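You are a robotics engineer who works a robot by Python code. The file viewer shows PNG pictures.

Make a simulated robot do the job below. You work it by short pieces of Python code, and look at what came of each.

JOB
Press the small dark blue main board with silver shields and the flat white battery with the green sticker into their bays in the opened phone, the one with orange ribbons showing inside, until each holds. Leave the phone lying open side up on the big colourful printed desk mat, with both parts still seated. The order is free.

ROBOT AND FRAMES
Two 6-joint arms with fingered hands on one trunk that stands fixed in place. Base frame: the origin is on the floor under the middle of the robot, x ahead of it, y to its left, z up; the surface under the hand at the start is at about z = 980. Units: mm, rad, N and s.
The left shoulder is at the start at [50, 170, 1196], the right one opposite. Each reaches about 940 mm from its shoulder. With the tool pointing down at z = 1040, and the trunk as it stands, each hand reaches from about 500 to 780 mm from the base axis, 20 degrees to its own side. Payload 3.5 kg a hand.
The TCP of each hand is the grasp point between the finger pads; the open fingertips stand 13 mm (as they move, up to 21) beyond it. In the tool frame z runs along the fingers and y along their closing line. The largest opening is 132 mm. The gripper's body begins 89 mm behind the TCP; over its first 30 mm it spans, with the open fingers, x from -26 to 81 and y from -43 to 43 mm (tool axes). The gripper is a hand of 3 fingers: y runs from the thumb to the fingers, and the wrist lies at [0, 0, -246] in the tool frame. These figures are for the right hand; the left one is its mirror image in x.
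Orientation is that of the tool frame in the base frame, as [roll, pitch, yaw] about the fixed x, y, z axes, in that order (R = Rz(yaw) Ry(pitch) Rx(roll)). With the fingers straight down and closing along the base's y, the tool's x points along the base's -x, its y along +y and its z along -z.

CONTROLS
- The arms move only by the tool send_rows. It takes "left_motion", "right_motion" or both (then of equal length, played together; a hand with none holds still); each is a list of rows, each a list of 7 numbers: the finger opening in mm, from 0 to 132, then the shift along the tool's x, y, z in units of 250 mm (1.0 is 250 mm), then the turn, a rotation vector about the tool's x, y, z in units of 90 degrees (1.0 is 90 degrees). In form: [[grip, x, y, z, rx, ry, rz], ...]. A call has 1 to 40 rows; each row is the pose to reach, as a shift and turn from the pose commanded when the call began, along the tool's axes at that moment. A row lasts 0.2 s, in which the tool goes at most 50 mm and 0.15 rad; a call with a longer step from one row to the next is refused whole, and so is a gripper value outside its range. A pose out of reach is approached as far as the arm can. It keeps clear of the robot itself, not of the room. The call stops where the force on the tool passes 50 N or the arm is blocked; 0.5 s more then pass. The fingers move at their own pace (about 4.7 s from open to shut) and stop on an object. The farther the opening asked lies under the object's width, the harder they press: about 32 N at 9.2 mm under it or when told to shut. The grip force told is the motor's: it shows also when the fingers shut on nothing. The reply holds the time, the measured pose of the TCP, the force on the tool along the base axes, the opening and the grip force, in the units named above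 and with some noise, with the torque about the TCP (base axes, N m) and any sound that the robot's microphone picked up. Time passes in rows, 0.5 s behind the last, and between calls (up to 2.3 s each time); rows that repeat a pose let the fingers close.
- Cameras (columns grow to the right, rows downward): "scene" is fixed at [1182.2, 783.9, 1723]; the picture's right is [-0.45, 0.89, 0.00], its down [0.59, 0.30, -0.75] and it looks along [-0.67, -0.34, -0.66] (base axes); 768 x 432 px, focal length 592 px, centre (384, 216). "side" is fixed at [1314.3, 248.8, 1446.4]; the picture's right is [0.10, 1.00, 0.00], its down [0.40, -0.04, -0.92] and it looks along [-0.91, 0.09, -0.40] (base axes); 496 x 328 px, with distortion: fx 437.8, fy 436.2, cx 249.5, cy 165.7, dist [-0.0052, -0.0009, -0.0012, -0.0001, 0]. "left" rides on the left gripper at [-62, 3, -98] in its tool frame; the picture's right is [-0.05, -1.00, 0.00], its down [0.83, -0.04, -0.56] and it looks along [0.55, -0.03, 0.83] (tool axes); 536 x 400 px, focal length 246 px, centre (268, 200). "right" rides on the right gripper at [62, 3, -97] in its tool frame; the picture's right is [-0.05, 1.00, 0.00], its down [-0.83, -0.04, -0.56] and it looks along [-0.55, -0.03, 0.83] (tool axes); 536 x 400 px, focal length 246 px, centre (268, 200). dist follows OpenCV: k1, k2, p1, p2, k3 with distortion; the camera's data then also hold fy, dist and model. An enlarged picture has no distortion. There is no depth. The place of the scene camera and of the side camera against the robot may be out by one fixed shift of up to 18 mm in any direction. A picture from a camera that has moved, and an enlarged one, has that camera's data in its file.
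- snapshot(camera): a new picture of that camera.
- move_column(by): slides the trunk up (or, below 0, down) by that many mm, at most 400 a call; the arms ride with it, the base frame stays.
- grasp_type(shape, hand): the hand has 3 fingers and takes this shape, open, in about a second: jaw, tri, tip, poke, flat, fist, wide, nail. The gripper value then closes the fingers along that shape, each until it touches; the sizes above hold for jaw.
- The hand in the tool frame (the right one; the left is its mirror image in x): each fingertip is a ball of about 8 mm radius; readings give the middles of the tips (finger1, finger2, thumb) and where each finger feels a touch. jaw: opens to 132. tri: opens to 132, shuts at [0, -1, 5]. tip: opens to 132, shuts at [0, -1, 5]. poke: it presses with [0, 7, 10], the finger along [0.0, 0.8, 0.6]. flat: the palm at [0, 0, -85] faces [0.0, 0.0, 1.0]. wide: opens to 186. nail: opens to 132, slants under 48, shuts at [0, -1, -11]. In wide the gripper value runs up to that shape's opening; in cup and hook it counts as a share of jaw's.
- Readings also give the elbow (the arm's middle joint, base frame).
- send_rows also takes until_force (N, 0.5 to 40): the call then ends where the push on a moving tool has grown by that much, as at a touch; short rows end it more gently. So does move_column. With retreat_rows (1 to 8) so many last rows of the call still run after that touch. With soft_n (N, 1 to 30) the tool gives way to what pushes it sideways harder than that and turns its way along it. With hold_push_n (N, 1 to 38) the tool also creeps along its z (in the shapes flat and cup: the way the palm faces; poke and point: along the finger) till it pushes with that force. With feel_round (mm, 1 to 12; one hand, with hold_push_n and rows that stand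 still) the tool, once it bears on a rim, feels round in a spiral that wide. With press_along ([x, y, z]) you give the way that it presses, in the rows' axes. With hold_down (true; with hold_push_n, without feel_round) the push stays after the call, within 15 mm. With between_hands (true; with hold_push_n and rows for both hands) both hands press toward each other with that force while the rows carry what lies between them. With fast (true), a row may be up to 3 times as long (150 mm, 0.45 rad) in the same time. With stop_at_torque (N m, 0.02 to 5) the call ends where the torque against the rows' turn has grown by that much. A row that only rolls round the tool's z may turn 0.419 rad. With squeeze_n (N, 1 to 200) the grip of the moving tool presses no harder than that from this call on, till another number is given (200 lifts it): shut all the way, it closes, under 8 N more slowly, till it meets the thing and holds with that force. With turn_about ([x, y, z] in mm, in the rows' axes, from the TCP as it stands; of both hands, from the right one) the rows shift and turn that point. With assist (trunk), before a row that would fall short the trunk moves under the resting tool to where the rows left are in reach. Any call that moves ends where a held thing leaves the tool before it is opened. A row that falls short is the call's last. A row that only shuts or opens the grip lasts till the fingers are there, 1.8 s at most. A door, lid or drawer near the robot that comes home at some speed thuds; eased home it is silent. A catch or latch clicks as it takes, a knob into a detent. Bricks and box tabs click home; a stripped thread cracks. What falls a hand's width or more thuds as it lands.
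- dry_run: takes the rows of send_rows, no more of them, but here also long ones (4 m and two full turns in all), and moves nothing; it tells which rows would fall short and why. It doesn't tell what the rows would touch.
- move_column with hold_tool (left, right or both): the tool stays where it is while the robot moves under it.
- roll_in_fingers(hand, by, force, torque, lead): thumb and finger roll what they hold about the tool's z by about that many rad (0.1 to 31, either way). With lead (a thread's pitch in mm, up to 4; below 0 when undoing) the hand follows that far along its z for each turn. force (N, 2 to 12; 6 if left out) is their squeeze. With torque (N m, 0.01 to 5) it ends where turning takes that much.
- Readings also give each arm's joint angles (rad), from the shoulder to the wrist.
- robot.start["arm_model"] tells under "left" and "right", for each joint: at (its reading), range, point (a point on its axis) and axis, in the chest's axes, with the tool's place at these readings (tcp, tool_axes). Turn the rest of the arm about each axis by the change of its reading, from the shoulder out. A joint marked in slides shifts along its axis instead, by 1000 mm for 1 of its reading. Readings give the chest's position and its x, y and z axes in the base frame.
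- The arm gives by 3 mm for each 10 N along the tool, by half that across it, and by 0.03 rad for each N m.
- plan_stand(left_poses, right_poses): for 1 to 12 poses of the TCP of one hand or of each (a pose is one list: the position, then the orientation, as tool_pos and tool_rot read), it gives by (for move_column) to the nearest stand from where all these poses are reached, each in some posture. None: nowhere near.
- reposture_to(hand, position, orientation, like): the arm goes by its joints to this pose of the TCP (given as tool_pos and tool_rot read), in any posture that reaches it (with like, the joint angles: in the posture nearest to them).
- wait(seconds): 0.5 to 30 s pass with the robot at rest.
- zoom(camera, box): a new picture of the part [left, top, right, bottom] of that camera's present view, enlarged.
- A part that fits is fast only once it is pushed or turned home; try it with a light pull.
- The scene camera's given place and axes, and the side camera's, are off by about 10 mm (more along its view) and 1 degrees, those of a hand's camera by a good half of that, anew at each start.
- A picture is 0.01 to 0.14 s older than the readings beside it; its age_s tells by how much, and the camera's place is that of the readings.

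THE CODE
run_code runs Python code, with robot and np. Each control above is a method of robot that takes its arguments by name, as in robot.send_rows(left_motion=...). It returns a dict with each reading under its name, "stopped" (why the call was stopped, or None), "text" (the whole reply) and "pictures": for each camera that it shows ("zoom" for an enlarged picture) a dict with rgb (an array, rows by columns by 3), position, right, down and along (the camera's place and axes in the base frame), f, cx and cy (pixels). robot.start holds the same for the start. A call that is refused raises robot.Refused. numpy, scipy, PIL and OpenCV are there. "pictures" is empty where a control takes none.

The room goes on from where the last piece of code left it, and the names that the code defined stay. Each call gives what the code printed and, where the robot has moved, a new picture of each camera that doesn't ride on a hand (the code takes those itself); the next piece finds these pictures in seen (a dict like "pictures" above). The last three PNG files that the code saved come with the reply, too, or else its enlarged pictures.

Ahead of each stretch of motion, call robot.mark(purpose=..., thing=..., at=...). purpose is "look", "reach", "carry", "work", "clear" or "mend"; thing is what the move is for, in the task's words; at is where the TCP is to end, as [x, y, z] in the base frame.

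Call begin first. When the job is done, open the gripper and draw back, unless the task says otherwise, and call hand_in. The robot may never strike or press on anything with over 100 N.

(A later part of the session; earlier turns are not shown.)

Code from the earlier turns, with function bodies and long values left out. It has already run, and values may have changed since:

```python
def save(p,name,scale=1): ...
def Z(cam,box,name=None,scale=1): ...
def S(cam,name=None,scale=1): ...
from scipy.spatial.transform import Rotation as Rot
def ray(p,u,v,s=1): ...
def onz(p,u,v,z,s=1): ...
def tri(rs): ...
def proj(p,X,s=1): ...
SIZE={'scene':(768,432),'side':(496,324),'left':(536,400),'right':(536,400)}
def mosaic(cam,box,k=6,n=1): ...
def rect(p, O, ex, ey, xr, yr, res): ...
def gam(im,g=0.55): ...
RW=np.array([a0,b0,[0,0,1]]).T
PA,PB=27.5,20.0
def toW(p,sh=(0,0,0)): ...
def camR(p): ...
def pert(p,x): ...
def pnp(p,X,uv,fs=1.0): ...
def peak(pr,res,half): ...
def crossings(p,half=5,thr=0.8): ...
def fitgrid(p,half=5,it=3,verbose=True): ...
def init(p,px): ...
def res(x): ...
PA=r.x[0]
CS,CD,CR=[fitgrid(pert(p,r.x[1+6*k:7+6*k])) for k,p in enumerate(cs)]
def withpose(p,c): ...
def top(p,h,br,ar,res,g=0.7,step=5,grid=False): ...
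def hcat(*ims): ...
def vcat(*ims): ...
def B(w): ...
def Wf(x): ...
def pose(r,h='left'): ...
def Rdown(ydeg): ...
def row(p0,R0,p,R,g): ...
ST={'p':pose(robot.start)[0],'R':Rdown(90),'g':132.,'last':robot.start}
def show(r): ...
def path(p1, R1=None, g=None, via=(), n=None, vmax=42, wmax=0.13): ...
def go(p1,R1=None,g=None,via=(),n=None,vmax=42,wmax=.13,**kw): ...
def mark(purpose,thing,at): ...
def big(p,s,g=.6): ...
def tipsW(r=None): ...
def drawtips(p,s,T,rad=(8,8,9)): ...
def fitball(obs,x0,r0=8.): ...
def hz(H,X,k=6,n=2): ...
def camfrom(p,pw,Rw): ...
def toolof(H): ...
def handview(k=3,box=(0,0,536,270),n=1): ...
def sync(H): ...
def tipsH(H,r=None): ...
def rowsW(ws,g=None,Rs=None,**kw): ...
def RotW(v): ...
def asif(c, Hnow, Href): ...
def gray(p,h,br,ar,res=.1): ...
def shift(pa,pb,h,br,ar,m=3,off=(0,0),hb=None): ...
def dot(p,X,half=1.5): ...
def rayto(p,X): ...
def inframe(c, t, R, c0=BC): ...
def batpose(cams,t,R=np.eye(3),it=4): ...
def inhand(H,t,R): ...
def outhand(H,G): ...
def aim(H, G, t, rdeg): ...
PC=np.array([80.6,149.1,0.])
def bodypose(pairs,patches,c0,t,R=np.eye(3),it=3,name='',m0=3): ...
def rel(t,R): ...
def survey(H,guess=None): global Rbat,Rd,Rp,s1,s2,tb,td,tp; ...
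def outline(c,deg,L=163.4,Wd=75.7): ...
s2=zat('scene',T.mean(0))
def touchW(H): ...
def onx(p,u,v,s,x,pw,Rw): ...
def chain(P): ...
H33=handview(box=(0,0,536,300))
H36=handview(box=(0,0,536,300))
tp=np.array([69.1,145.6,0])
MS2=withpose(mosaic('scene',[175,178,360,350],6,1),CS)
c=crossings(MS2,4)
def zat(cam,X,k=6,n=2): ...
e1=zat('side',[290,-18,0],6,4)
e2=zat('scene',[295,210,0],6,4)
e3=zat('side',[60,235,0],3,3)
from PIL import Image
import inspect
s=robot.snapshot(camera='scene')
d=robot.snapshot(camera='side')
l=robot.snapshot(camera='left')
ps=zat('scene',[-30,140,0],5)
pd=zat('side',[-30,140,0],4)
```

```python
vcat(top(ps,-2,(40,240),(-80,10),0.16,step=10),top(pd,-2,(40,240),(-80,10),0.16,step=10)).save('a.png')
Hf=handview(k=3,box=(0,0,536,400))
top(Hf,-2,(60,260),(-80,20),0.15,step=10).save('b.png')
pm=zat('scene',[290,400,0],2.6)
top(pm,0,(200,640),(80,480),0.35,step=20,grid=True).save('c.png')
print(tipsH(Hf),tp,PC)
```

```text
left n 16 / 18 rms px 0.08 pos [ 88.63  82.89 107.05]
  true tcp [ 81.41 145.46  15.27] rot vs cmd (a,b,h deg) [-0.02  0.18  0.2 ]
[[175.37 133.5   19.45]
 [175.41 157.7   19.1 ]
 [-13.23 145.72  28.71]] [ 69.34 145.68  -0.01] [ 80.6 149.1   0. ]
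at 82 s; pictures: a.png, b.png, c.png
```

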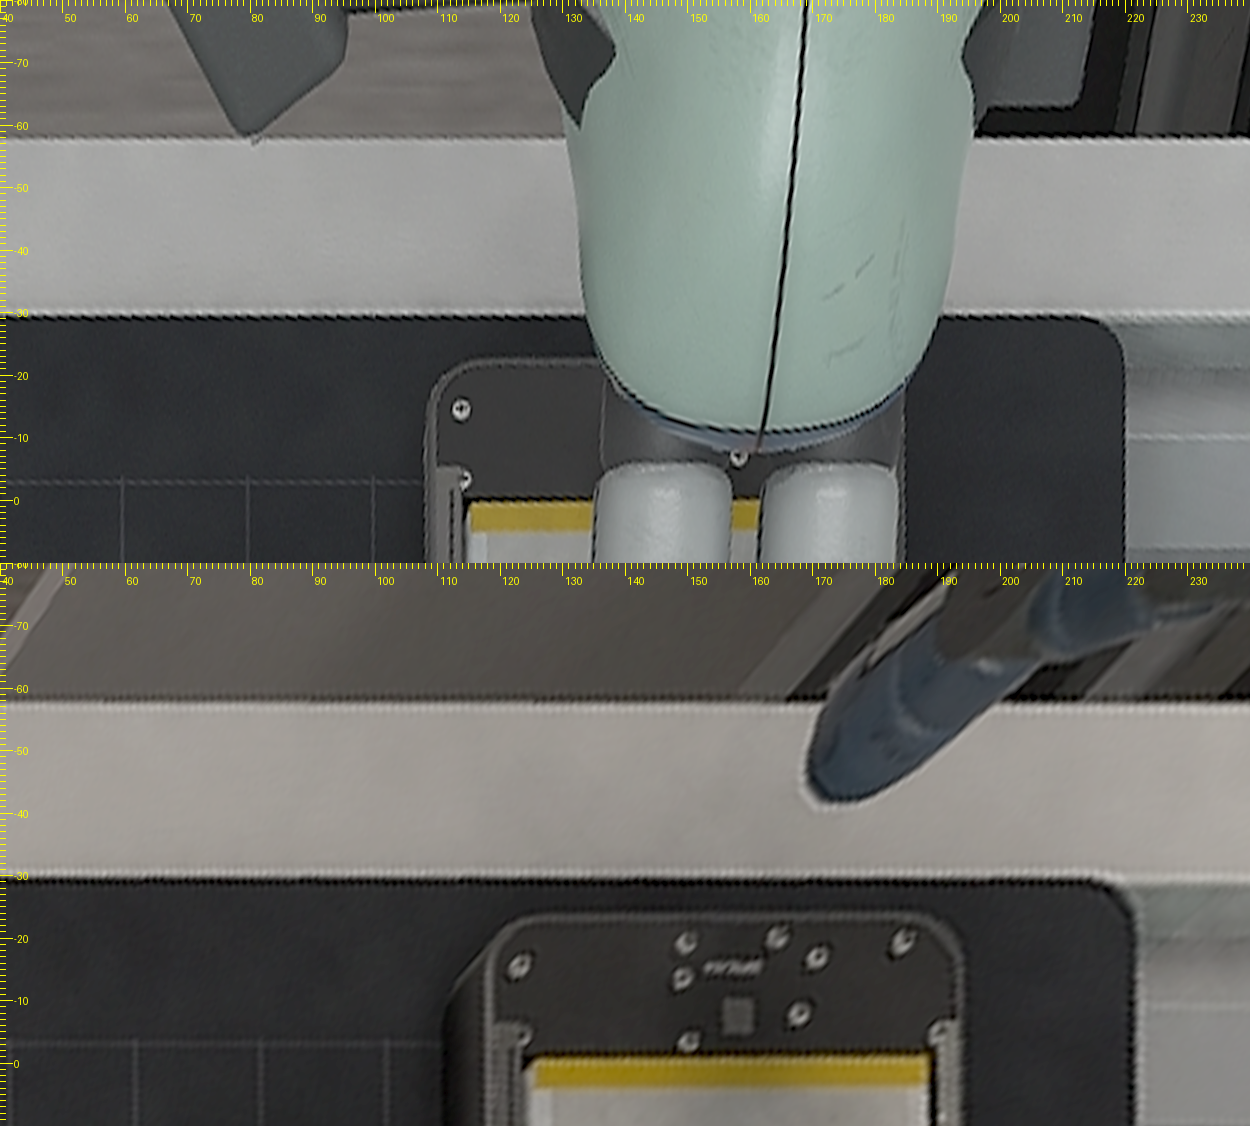

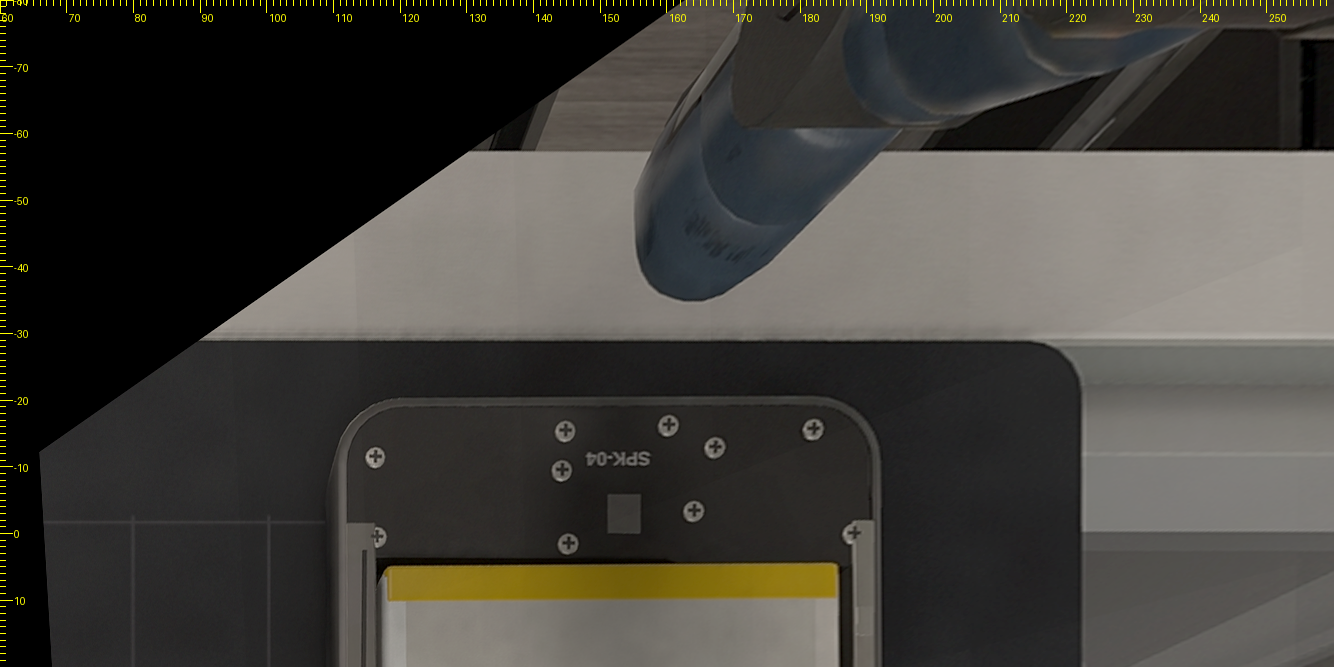

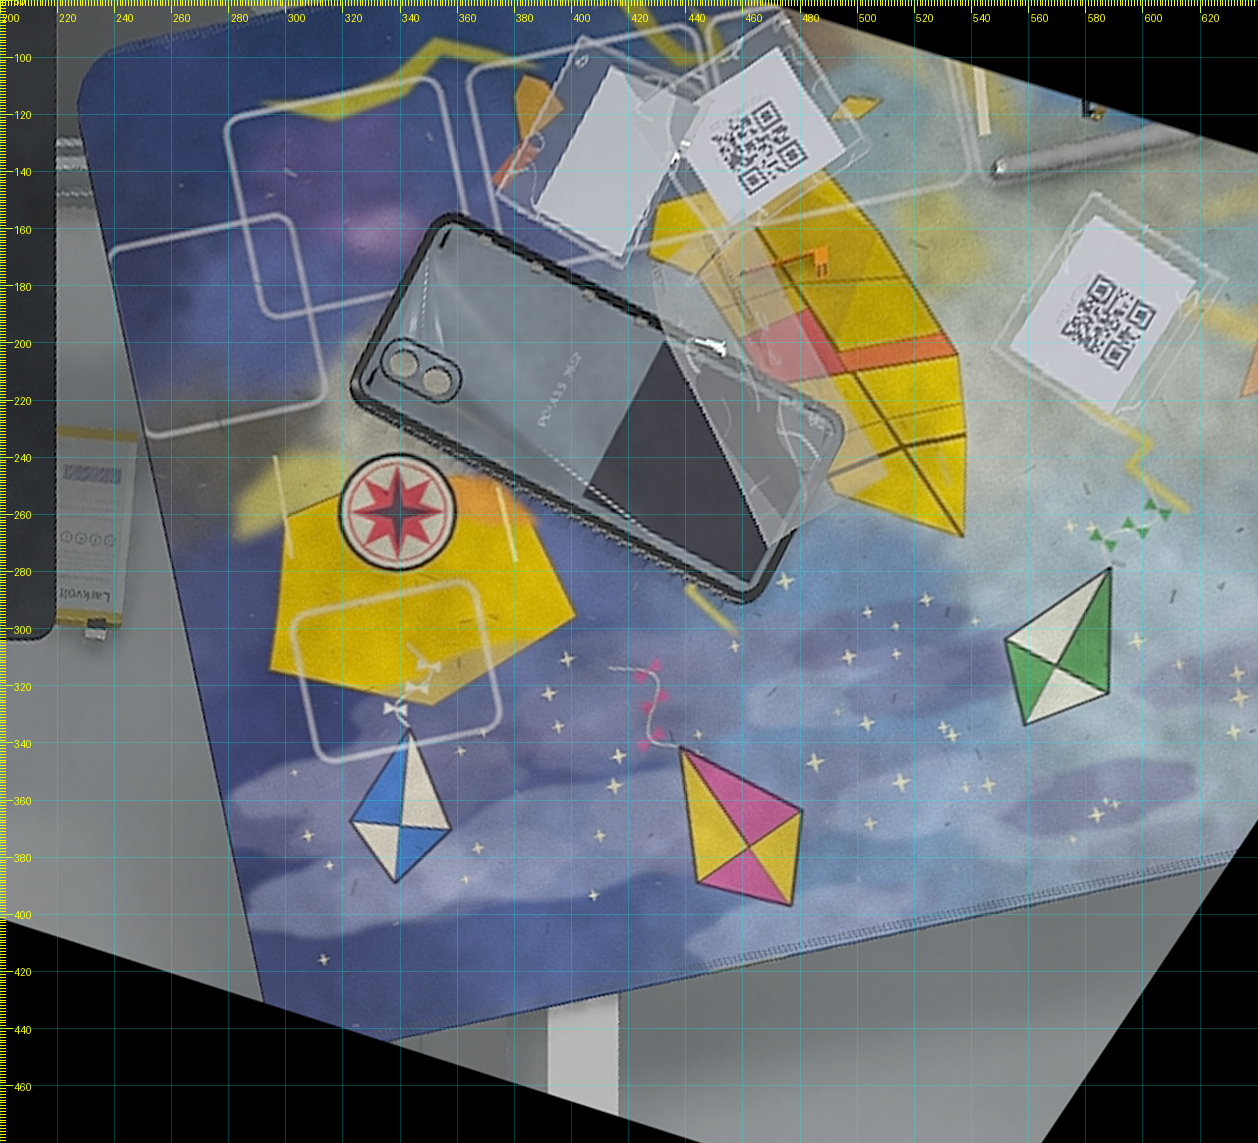

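```python
ps=zat('scene',[-40,10,0],6,3);pd=zat('side',[-40,10,0],6,3)
vcat(top(ps,0,(-40,70),(-65,5),0.1,step=10),top(pd,0,(-40,70),(-65,5),0.1,step=10)).save('a.png')
ps=zat('scene',[-20,400,0],6,3);pd=zat('side',[-20,400,0],6,3)
vcat(top(ps,0,(350,460),(-65,5),0.1,step=10),top(pd,0,(350,460),(-65,5),0.1,step=10)).save('b.png')
```

```text
at 82 s; pictures: a.png, b.png
```

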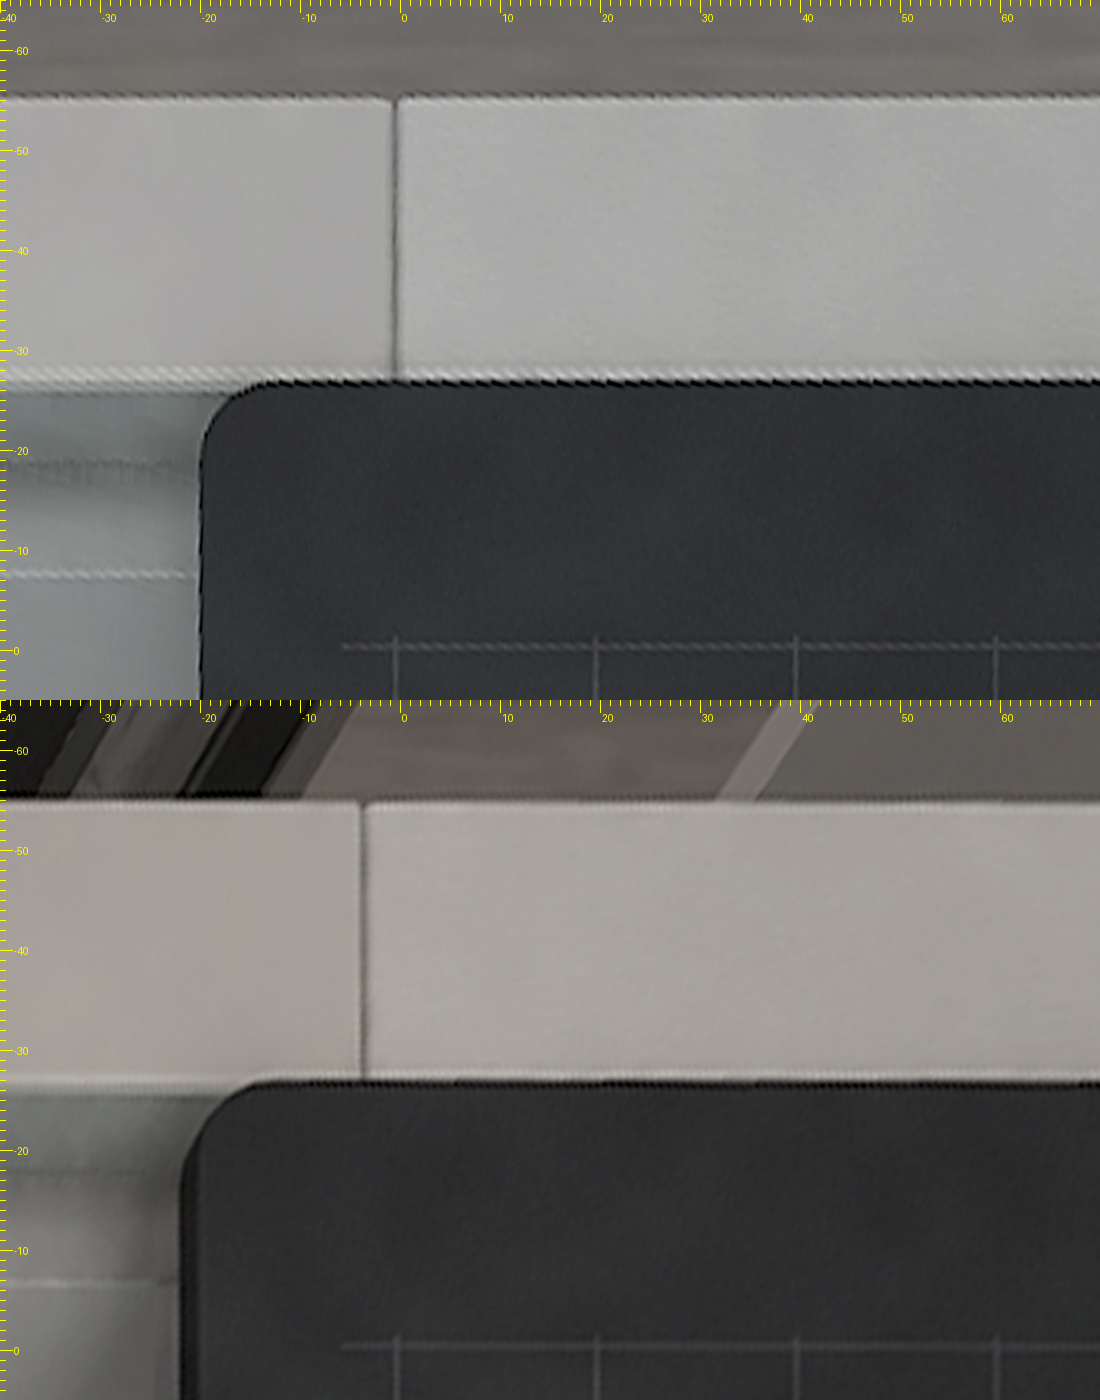

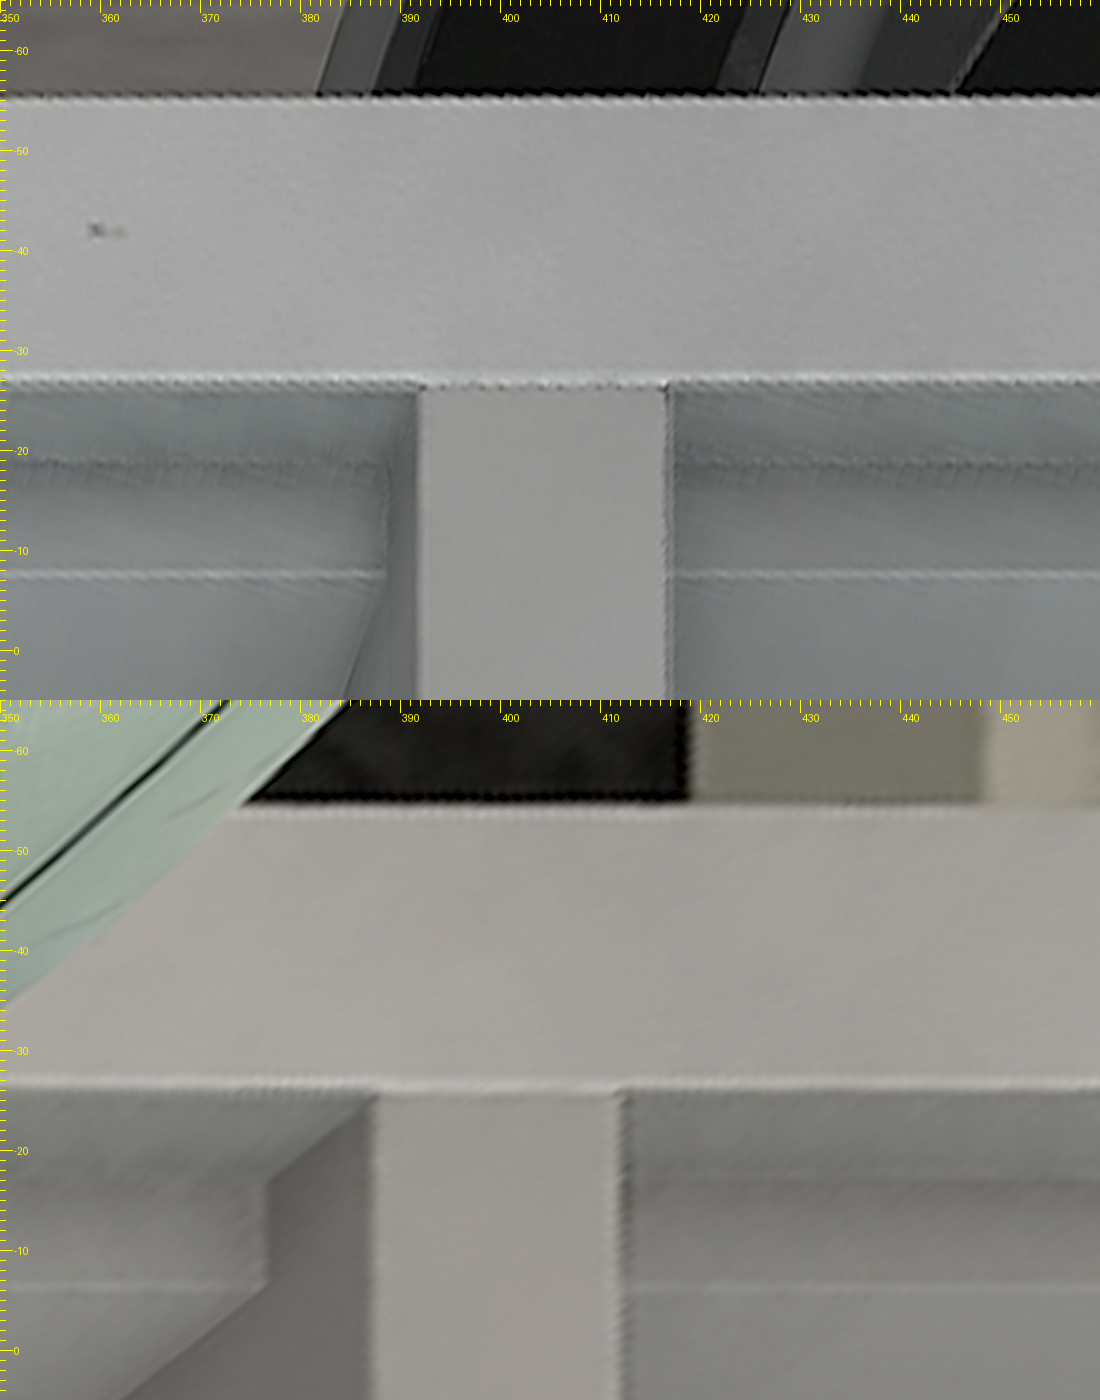

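```python
tgt=[69.5,152,6.0]
mark('reach','phone',B(tgt))
r=go(B(tgt),via=[B([78,151,7])],n=4)
H37=handview();print(tipsH(H37))
big(zat('side',[150,150,5],6),3).save('a.png')
```

```text
time_s: 83.6
left_tool_pos: [548.4, 269.3, 989.6]
left_tool_rot: [-3.101, 0.006, 2.364]
left_contact_force: [-1.2, -0.3, 0.5]
left_ft_torque: [-0.01, 0.01, 0.02]
left_grip_width: 173.2
left_grip_force: 0.0
left_shape: wide
left_fingertips: [[-12.2, 93.7, -7.8], [12.0, 93.8, -7.6], [0.4, -95.1, -9.7]]
left_joint angles: [0.209, 1.649, 0.0, 0.098, 0.026, -1.679, 0.585]
left joints allow a turn about the tool's z of: [3.491, -2.269]
  W tcp [ 69.92 151.68   7.1 ] cmd [ 69.5 152.    6. ] rot err deg [-0.02  0.24  0.51]
  W tips [array([163.95, 140.23,  11.16]), array([163.85, 164.43,  10.82]), array([-24.71, 151.42,  20.65])]
left n 8 / 8 rms px 0.17 pos [76.81 89.36 98.34]
  true tcp [ 69.69 151.75   6.43] rot vs cmd (a,b,h deg) [-0.13  0.12  0.19]
[[163.65 139.79  10.73]
 [163.69 163.99  10.33]
 [-24.97 152.05  19.77]]
at 84 s; pictures: scene, side, a.png
```

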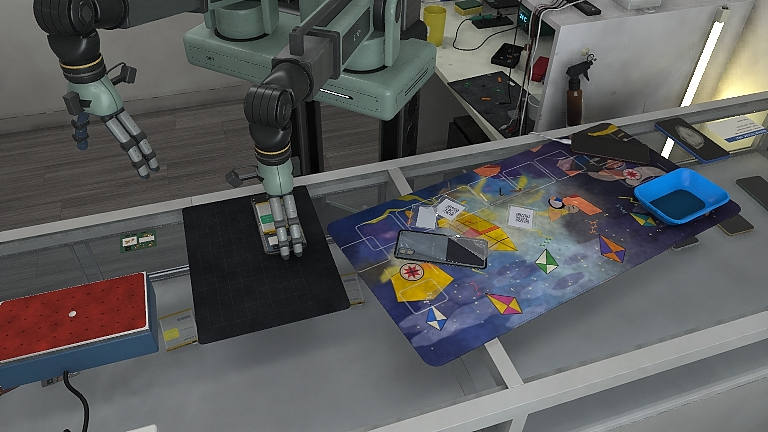

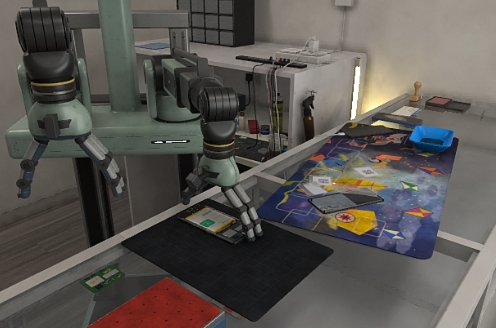

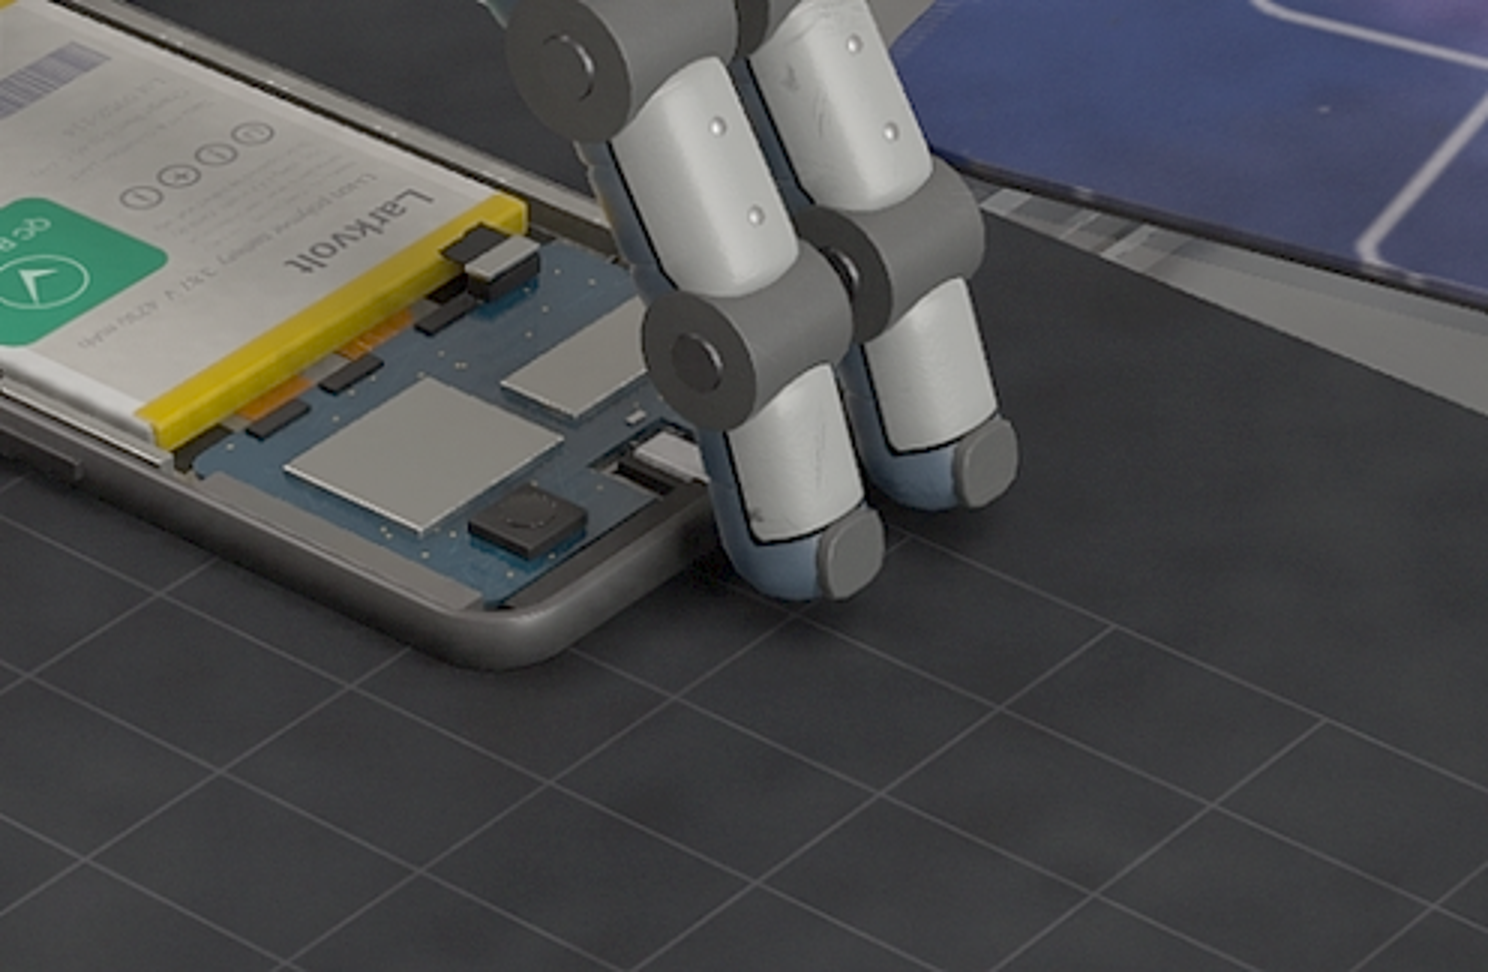

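```python
tgt=[-21.5,144.5,5.3]
mark('work','phone',B(tgt))
r=go(B(tgt),via=[B([60,151.2,5.1]),B([50,150.4,5.2])],n=14)
H38=handview();print(tipsH(H38))
big(zat('side',[-15,140,5],4),3).save('a.png')
big(zat('scene',[-15,140,5],4),2).save('b.png')
big(robot.snapshot(camera='left')['pictures']['left'],2.5).save('c.png')
```

```text
time_s: 86.9
left_tool_pos: [490.6, 200.4, 989.4]
left_tool_rot: [-3.105, 0.007, 2.364]
left_contact_force: [1.6, 0.8, 0.9]
left_ft_torque: [0.02, -0.1, 0.03]
left_grip_width: 174.1
left_grip_force: 0.1
left_shape: wide
left_fingertips: [[-12.4, 95.5, -8.2], [12.0, 94.9, -8.0], [0.4, -95.1, -9.7]]
left_touch: [[-11.6, 89.7, -4.1], [11.0, 88.6, -3.1], -]
left_joint angles: [0.082, 1.66, 0.0, 0.03, 0.028, -1.684, 0.712]
left joints allow a turn about the tool's z of: [3.665, -2.269]
  W tcp [-19.67 143.83   6.9 ] cmd [-21.5 144.5   5.3] rot err deg [-0.07  0.01  0.51]
  W tips [array([ 76.16, 132.21,  11.69]), array([ 75.36, 156.6 ,  11.34]), array([-114.35,  143.58,   20.07])]
left n 3 / 3 rms px 0.01 pos [-14.29  81.    98.03]
  true tcp [-21.25 143.45   6.15] rot vs cmd (a,b,h deg) [-0.1   0.02  0.2 ]
[[  74.52  131.3    10.94]
 [  73.85  155.7    10.59]
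 [-115.93  143.73   19.32]]
at 87 s; pictures: scene, side, a.png, b.png, c.png
```

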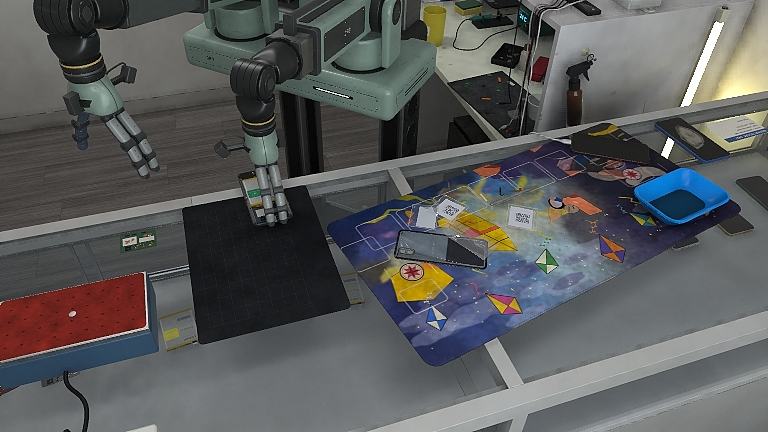

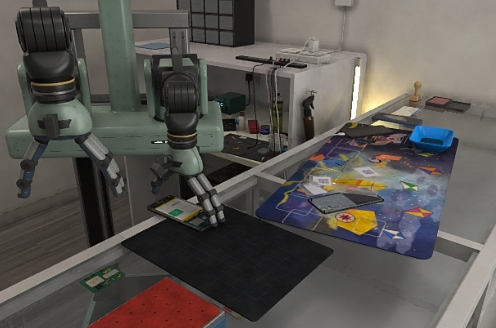

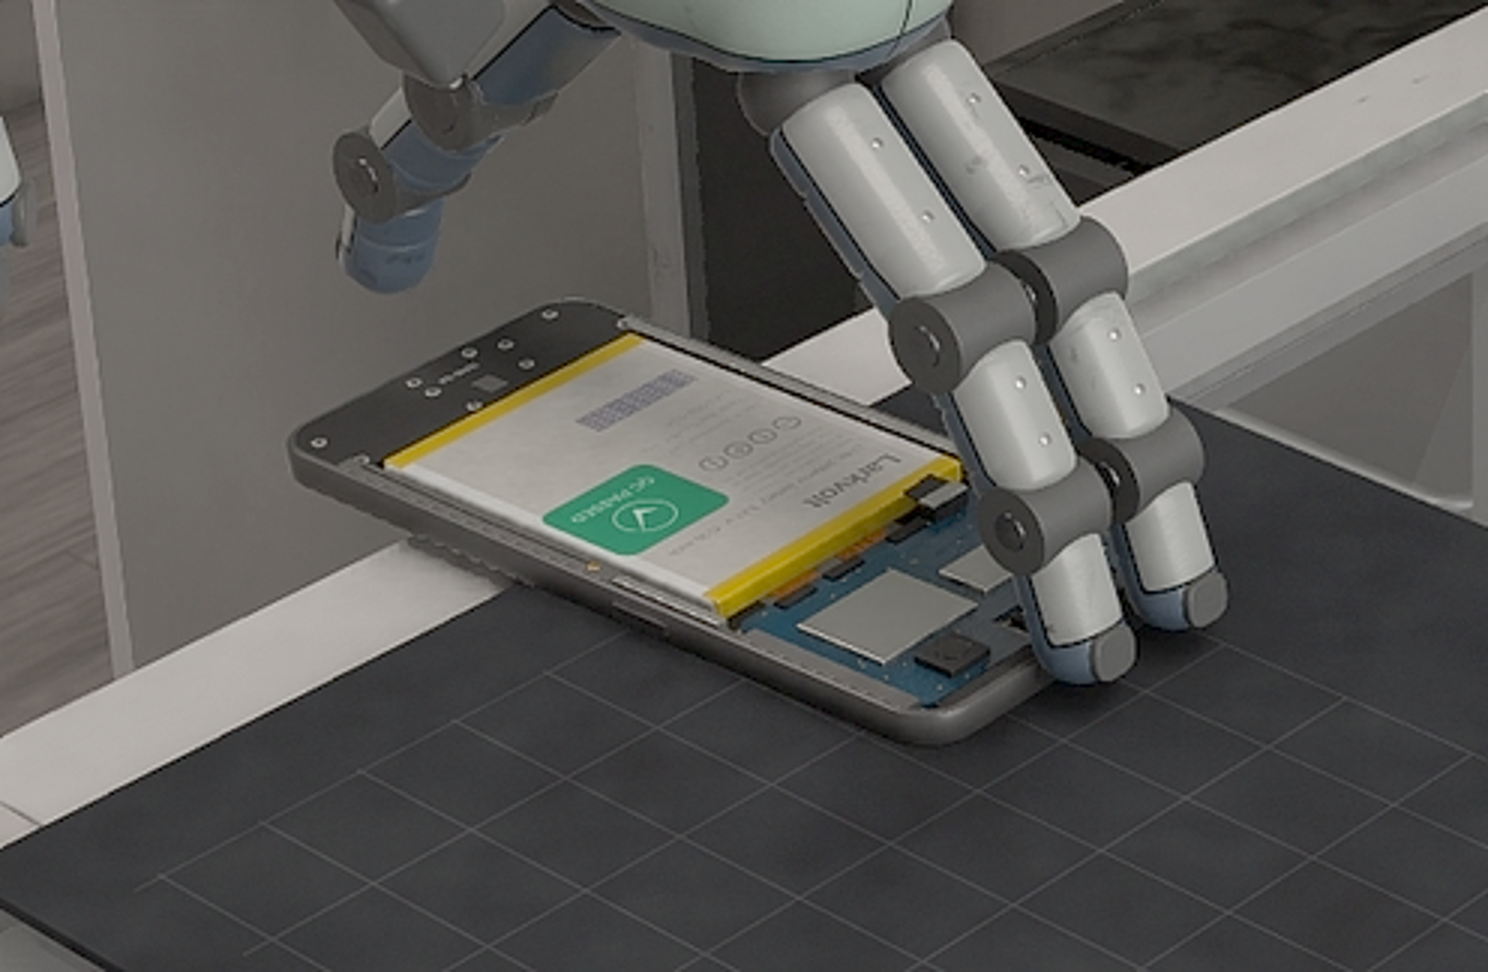

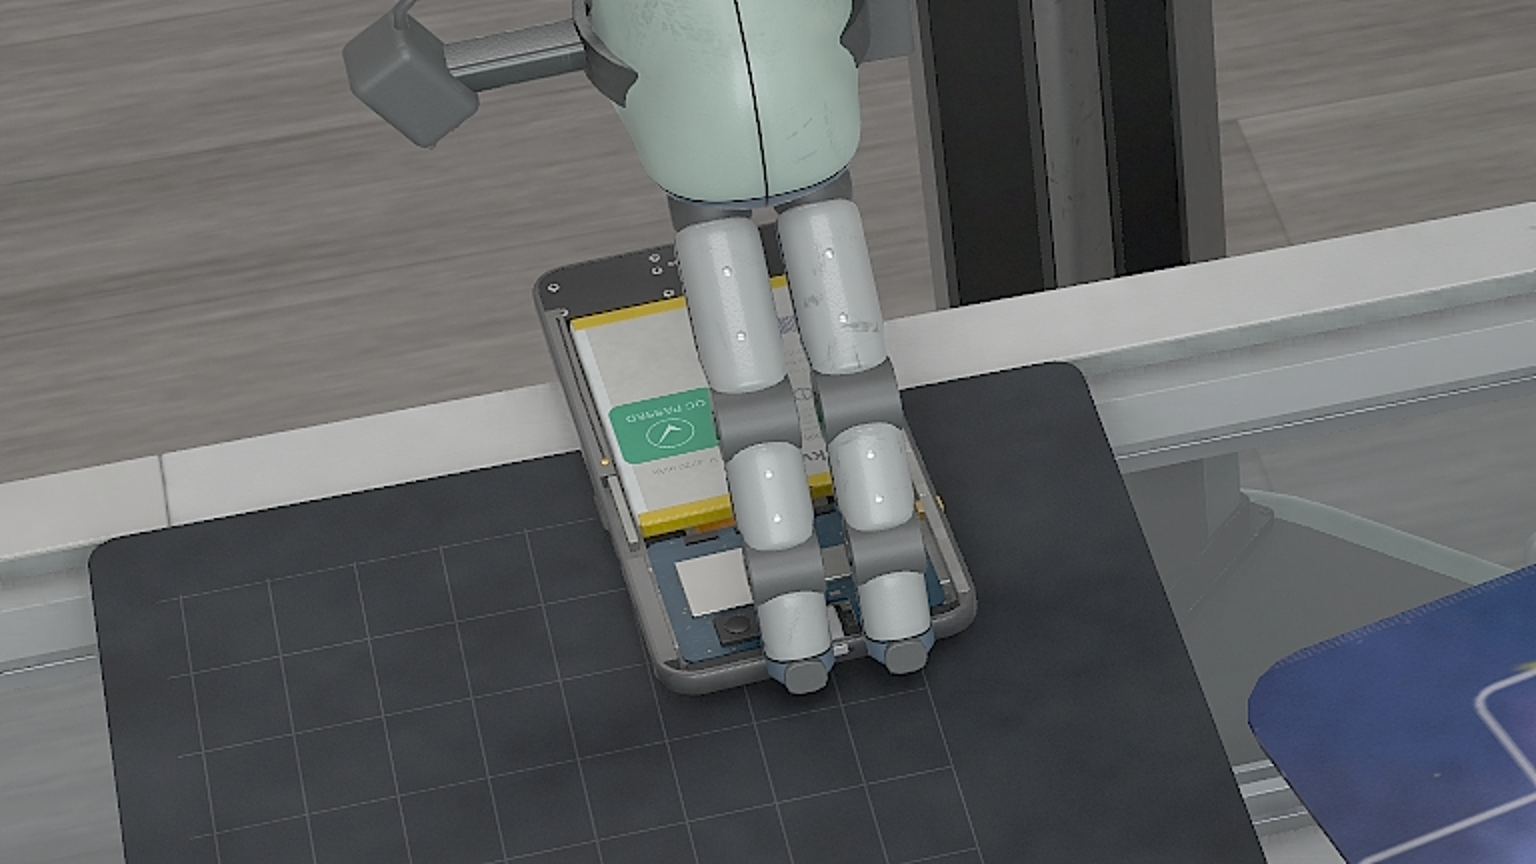

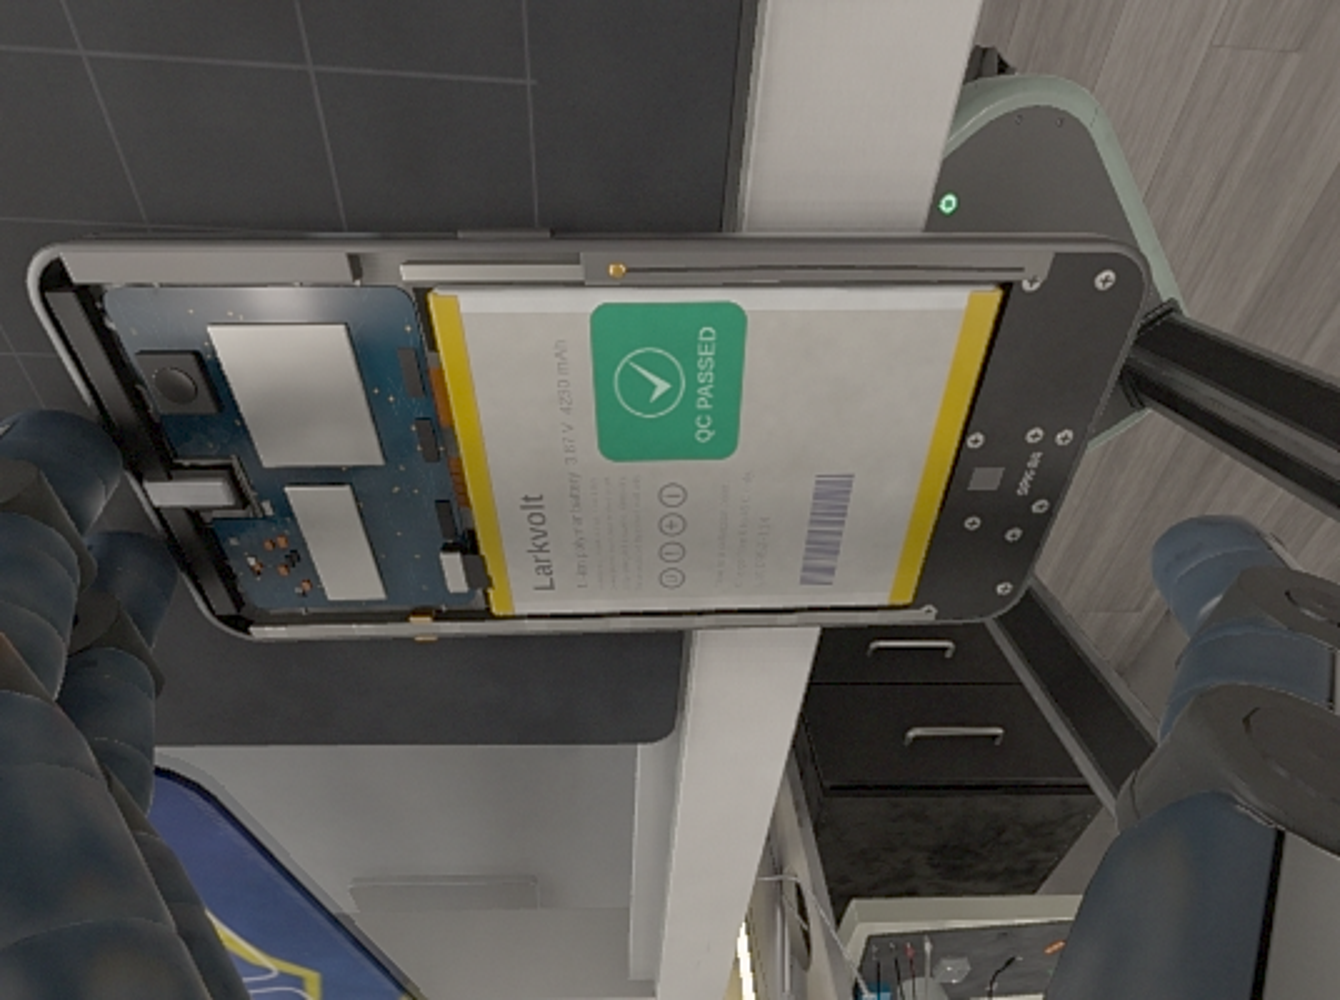

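```python
tp=np.array([-13.5,137.5,0.]);Rp=Rot.from_euler('z',1.8,degrees=True).as_matrix()
survey(None);print(tp,Rot.from_matrix(Rp).as_euler('xyz',degrees=True))
top(s2,6.6,(80,200),(-110,80),0.2,step=10,grid=True).save('a.png')
```

```text
phone [-12.63 134.89  -0.02] rot deg [ 0.01 -0.    2.75] n 11 med 0.012
battery bottom centre [-28.72 134.26   3.27] rot deg [-0.05 -0.05  2.87] n 7 med 0.005
board [ 38.45 137.29   3.38] rot deg [0.11 0.29 2.87] n 6 med 0.022
battery in phone [ 64.51 149.24   3.28] [-0.06 -0.05  0.12]
board in phone [131.74 149.05   3.39] [0.11 0.29 0.12]
[-12.63 134.89  -0.02] [ 0.01 -0.    2.75]
at 87 s; pictures: b.png, c.png, a.png
```

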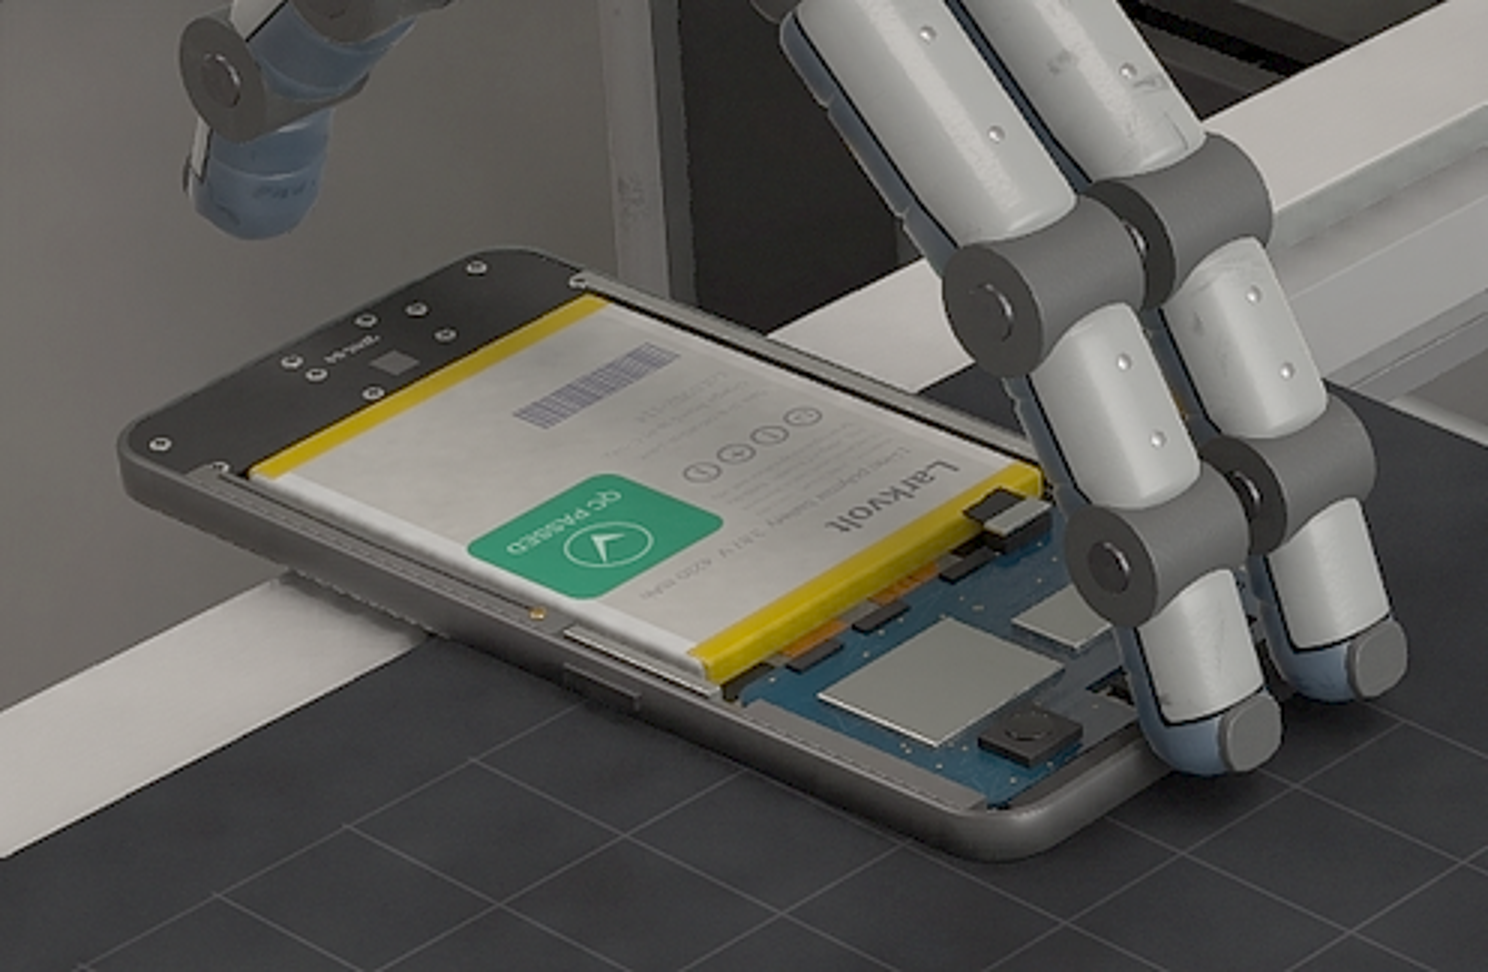

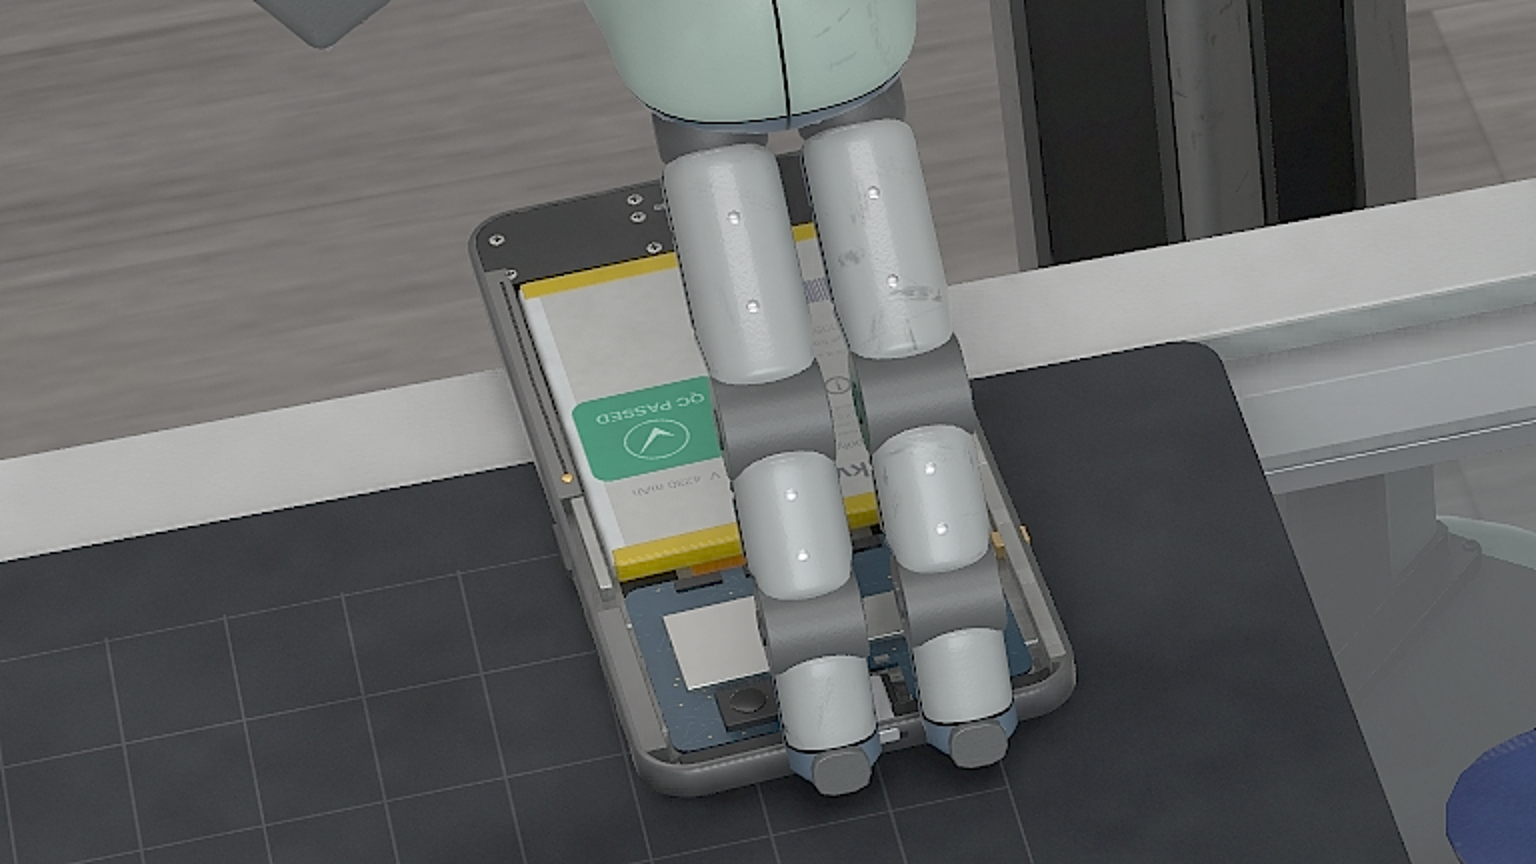

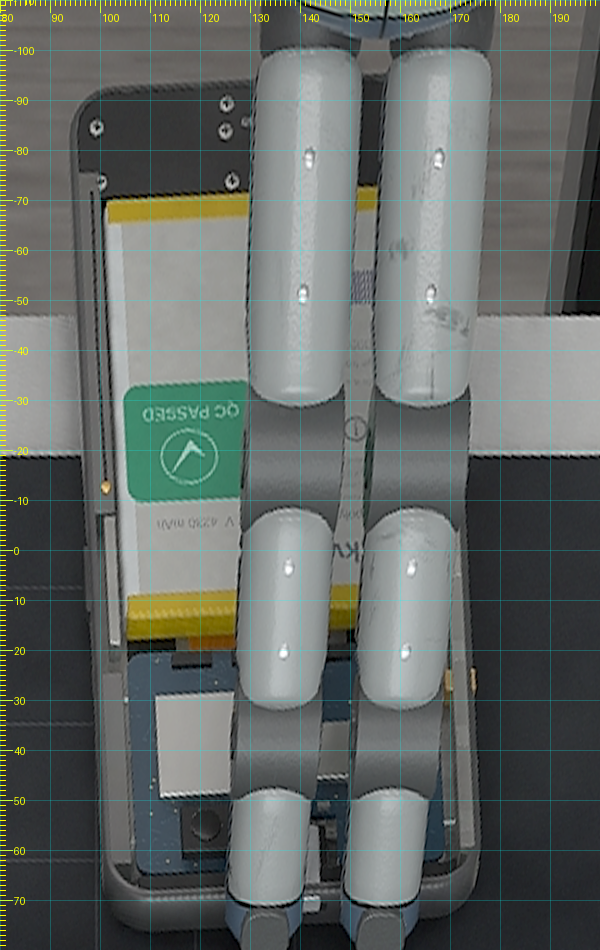

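```python
yaw=np.degrees(np.arctan2(Rp[1,0],Rp[0,0]))
G=tp+Rp@np.array([-36.0,0,0]);print(G,yaw)
Rg=Rdown(-45+yaw-0.2)
R0=ST['R'];rv=Rot.from_matrix(R0.T@Rg).as_rotvec()
ws=[[-17.5,144.5,6.5],[-14.5,144.5,13],[-14.5,144.2,23]];Rs=[R0]*3;gs=[172,172,97]
n=14
vel=np.minimum(np.minimum(np.arange(1,n+1),np.arange(n,0,-1))/3.2,1);us=np.cumsum(vel)/vel.sum()
for u in us:
    p=np.array([-14.5,144.2,0])*(1-u)+np.array([G[0],G[1],0])*u
    ws.append([p[0],p[1],0]);Rs.append(R0@Rot.from_rotvec(rv*u).as_matrix());gs.append(97)
for w,h in zip(ws[3:],[30,34,36,37,37,37,36,35,34,32,30,28,26.5,26]): w[2]=h
print(np.linalg.norm(rv)*vel.max()/vel.sum())
dr=robot.dry_run(left_motion=[row(ST['p'],ST['R'],B(w),R,g) for w,R,g in zip(ws,Rs,gs)])['text'];print(dr)
if dr.startswith('every'):
    mark('reach','phone',B([G[0],G[1],11]))
    r=rowsW(ws,g=gs,Rs=Rs)
    H39=handview(box=(0,0,536,400));print(tipsH(H39))
    survey(None)
    big(H39,0.9).save('a.png')
```

```text
[-48.59 133.16  -0.02] 2.7475591676298827
0.12982389042722048
every row is in reach
left fingertips at the last pose, as now bent (base frame): [[543.0, 100.0, 1017.0], [559.0, 118.0, 1017.0], [410.0, 236.0, 1019.0]]
time_s: 90.9
left_tool_pos: [479.4, 172.5, 1009.6]
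left_tool_rot: [-3.141, 0.003, 0.835]
left_contact_force: [-0.4, 0.3, -0.7]
left_ft_torque: [0.02, 0.0, 0.02]
left_grip_width: 96.5
left_grip_force: 0.2
left_shape: wide
left_fingertips: [[-11.8, 55.5, 6.1], [12.6, 52.2, 6.1], [-0.5, -54.0, 5.3]]
left_joint angles: [0.005, 1.712, 0.0, 0.014, 0.002, -1.716, -0.74]
left joints allow a turn about the tool's z of: [2.269, -3.665]
  W tcp [-47.32 132.02  27.1 ] cmd [-48.59 133.16  26.  ] rot err deg [0.03 0.17 0.29]
  W tips [array([-56.37,  76.  ,  21.  ]), array([-32.17,  80.51,  20.93]), array([-50.51, 185.93,  21.83])]
left n 58 / 59 rms px 0.13 pos [-111.64  125.79  118.75]
  true tcp [-49.2  132.21  26.83] rot vs cmd (a,b,h deg) [0.02 0.29 0.1 ]
[[-58.45  76.23  20.75]
 [-34.23  80.65  20.63]
 [-52.22 186.13  21.56]]
phone [-12.79 134.91   0.01] rot deg [0.01 0.   2.78] n 15 med 0.017
battery bottom centre [-28.93 134.24   3.29] rot deg [-0.04 -0.02  2.91] n 13 med 0.005
board [ 38.36 137.22   3.48] rot deg [0.08 0.3  2.89] n 7 med 0.029
battery in phone [ 64.45 149.22   3.28] [-0.06 -0.02  0.13]
board in phone [131.81 148.93   3.47] [0.07 0.3  0.11]
at 91 s; pictures: scene, side, b.png, c.png, a.png
```

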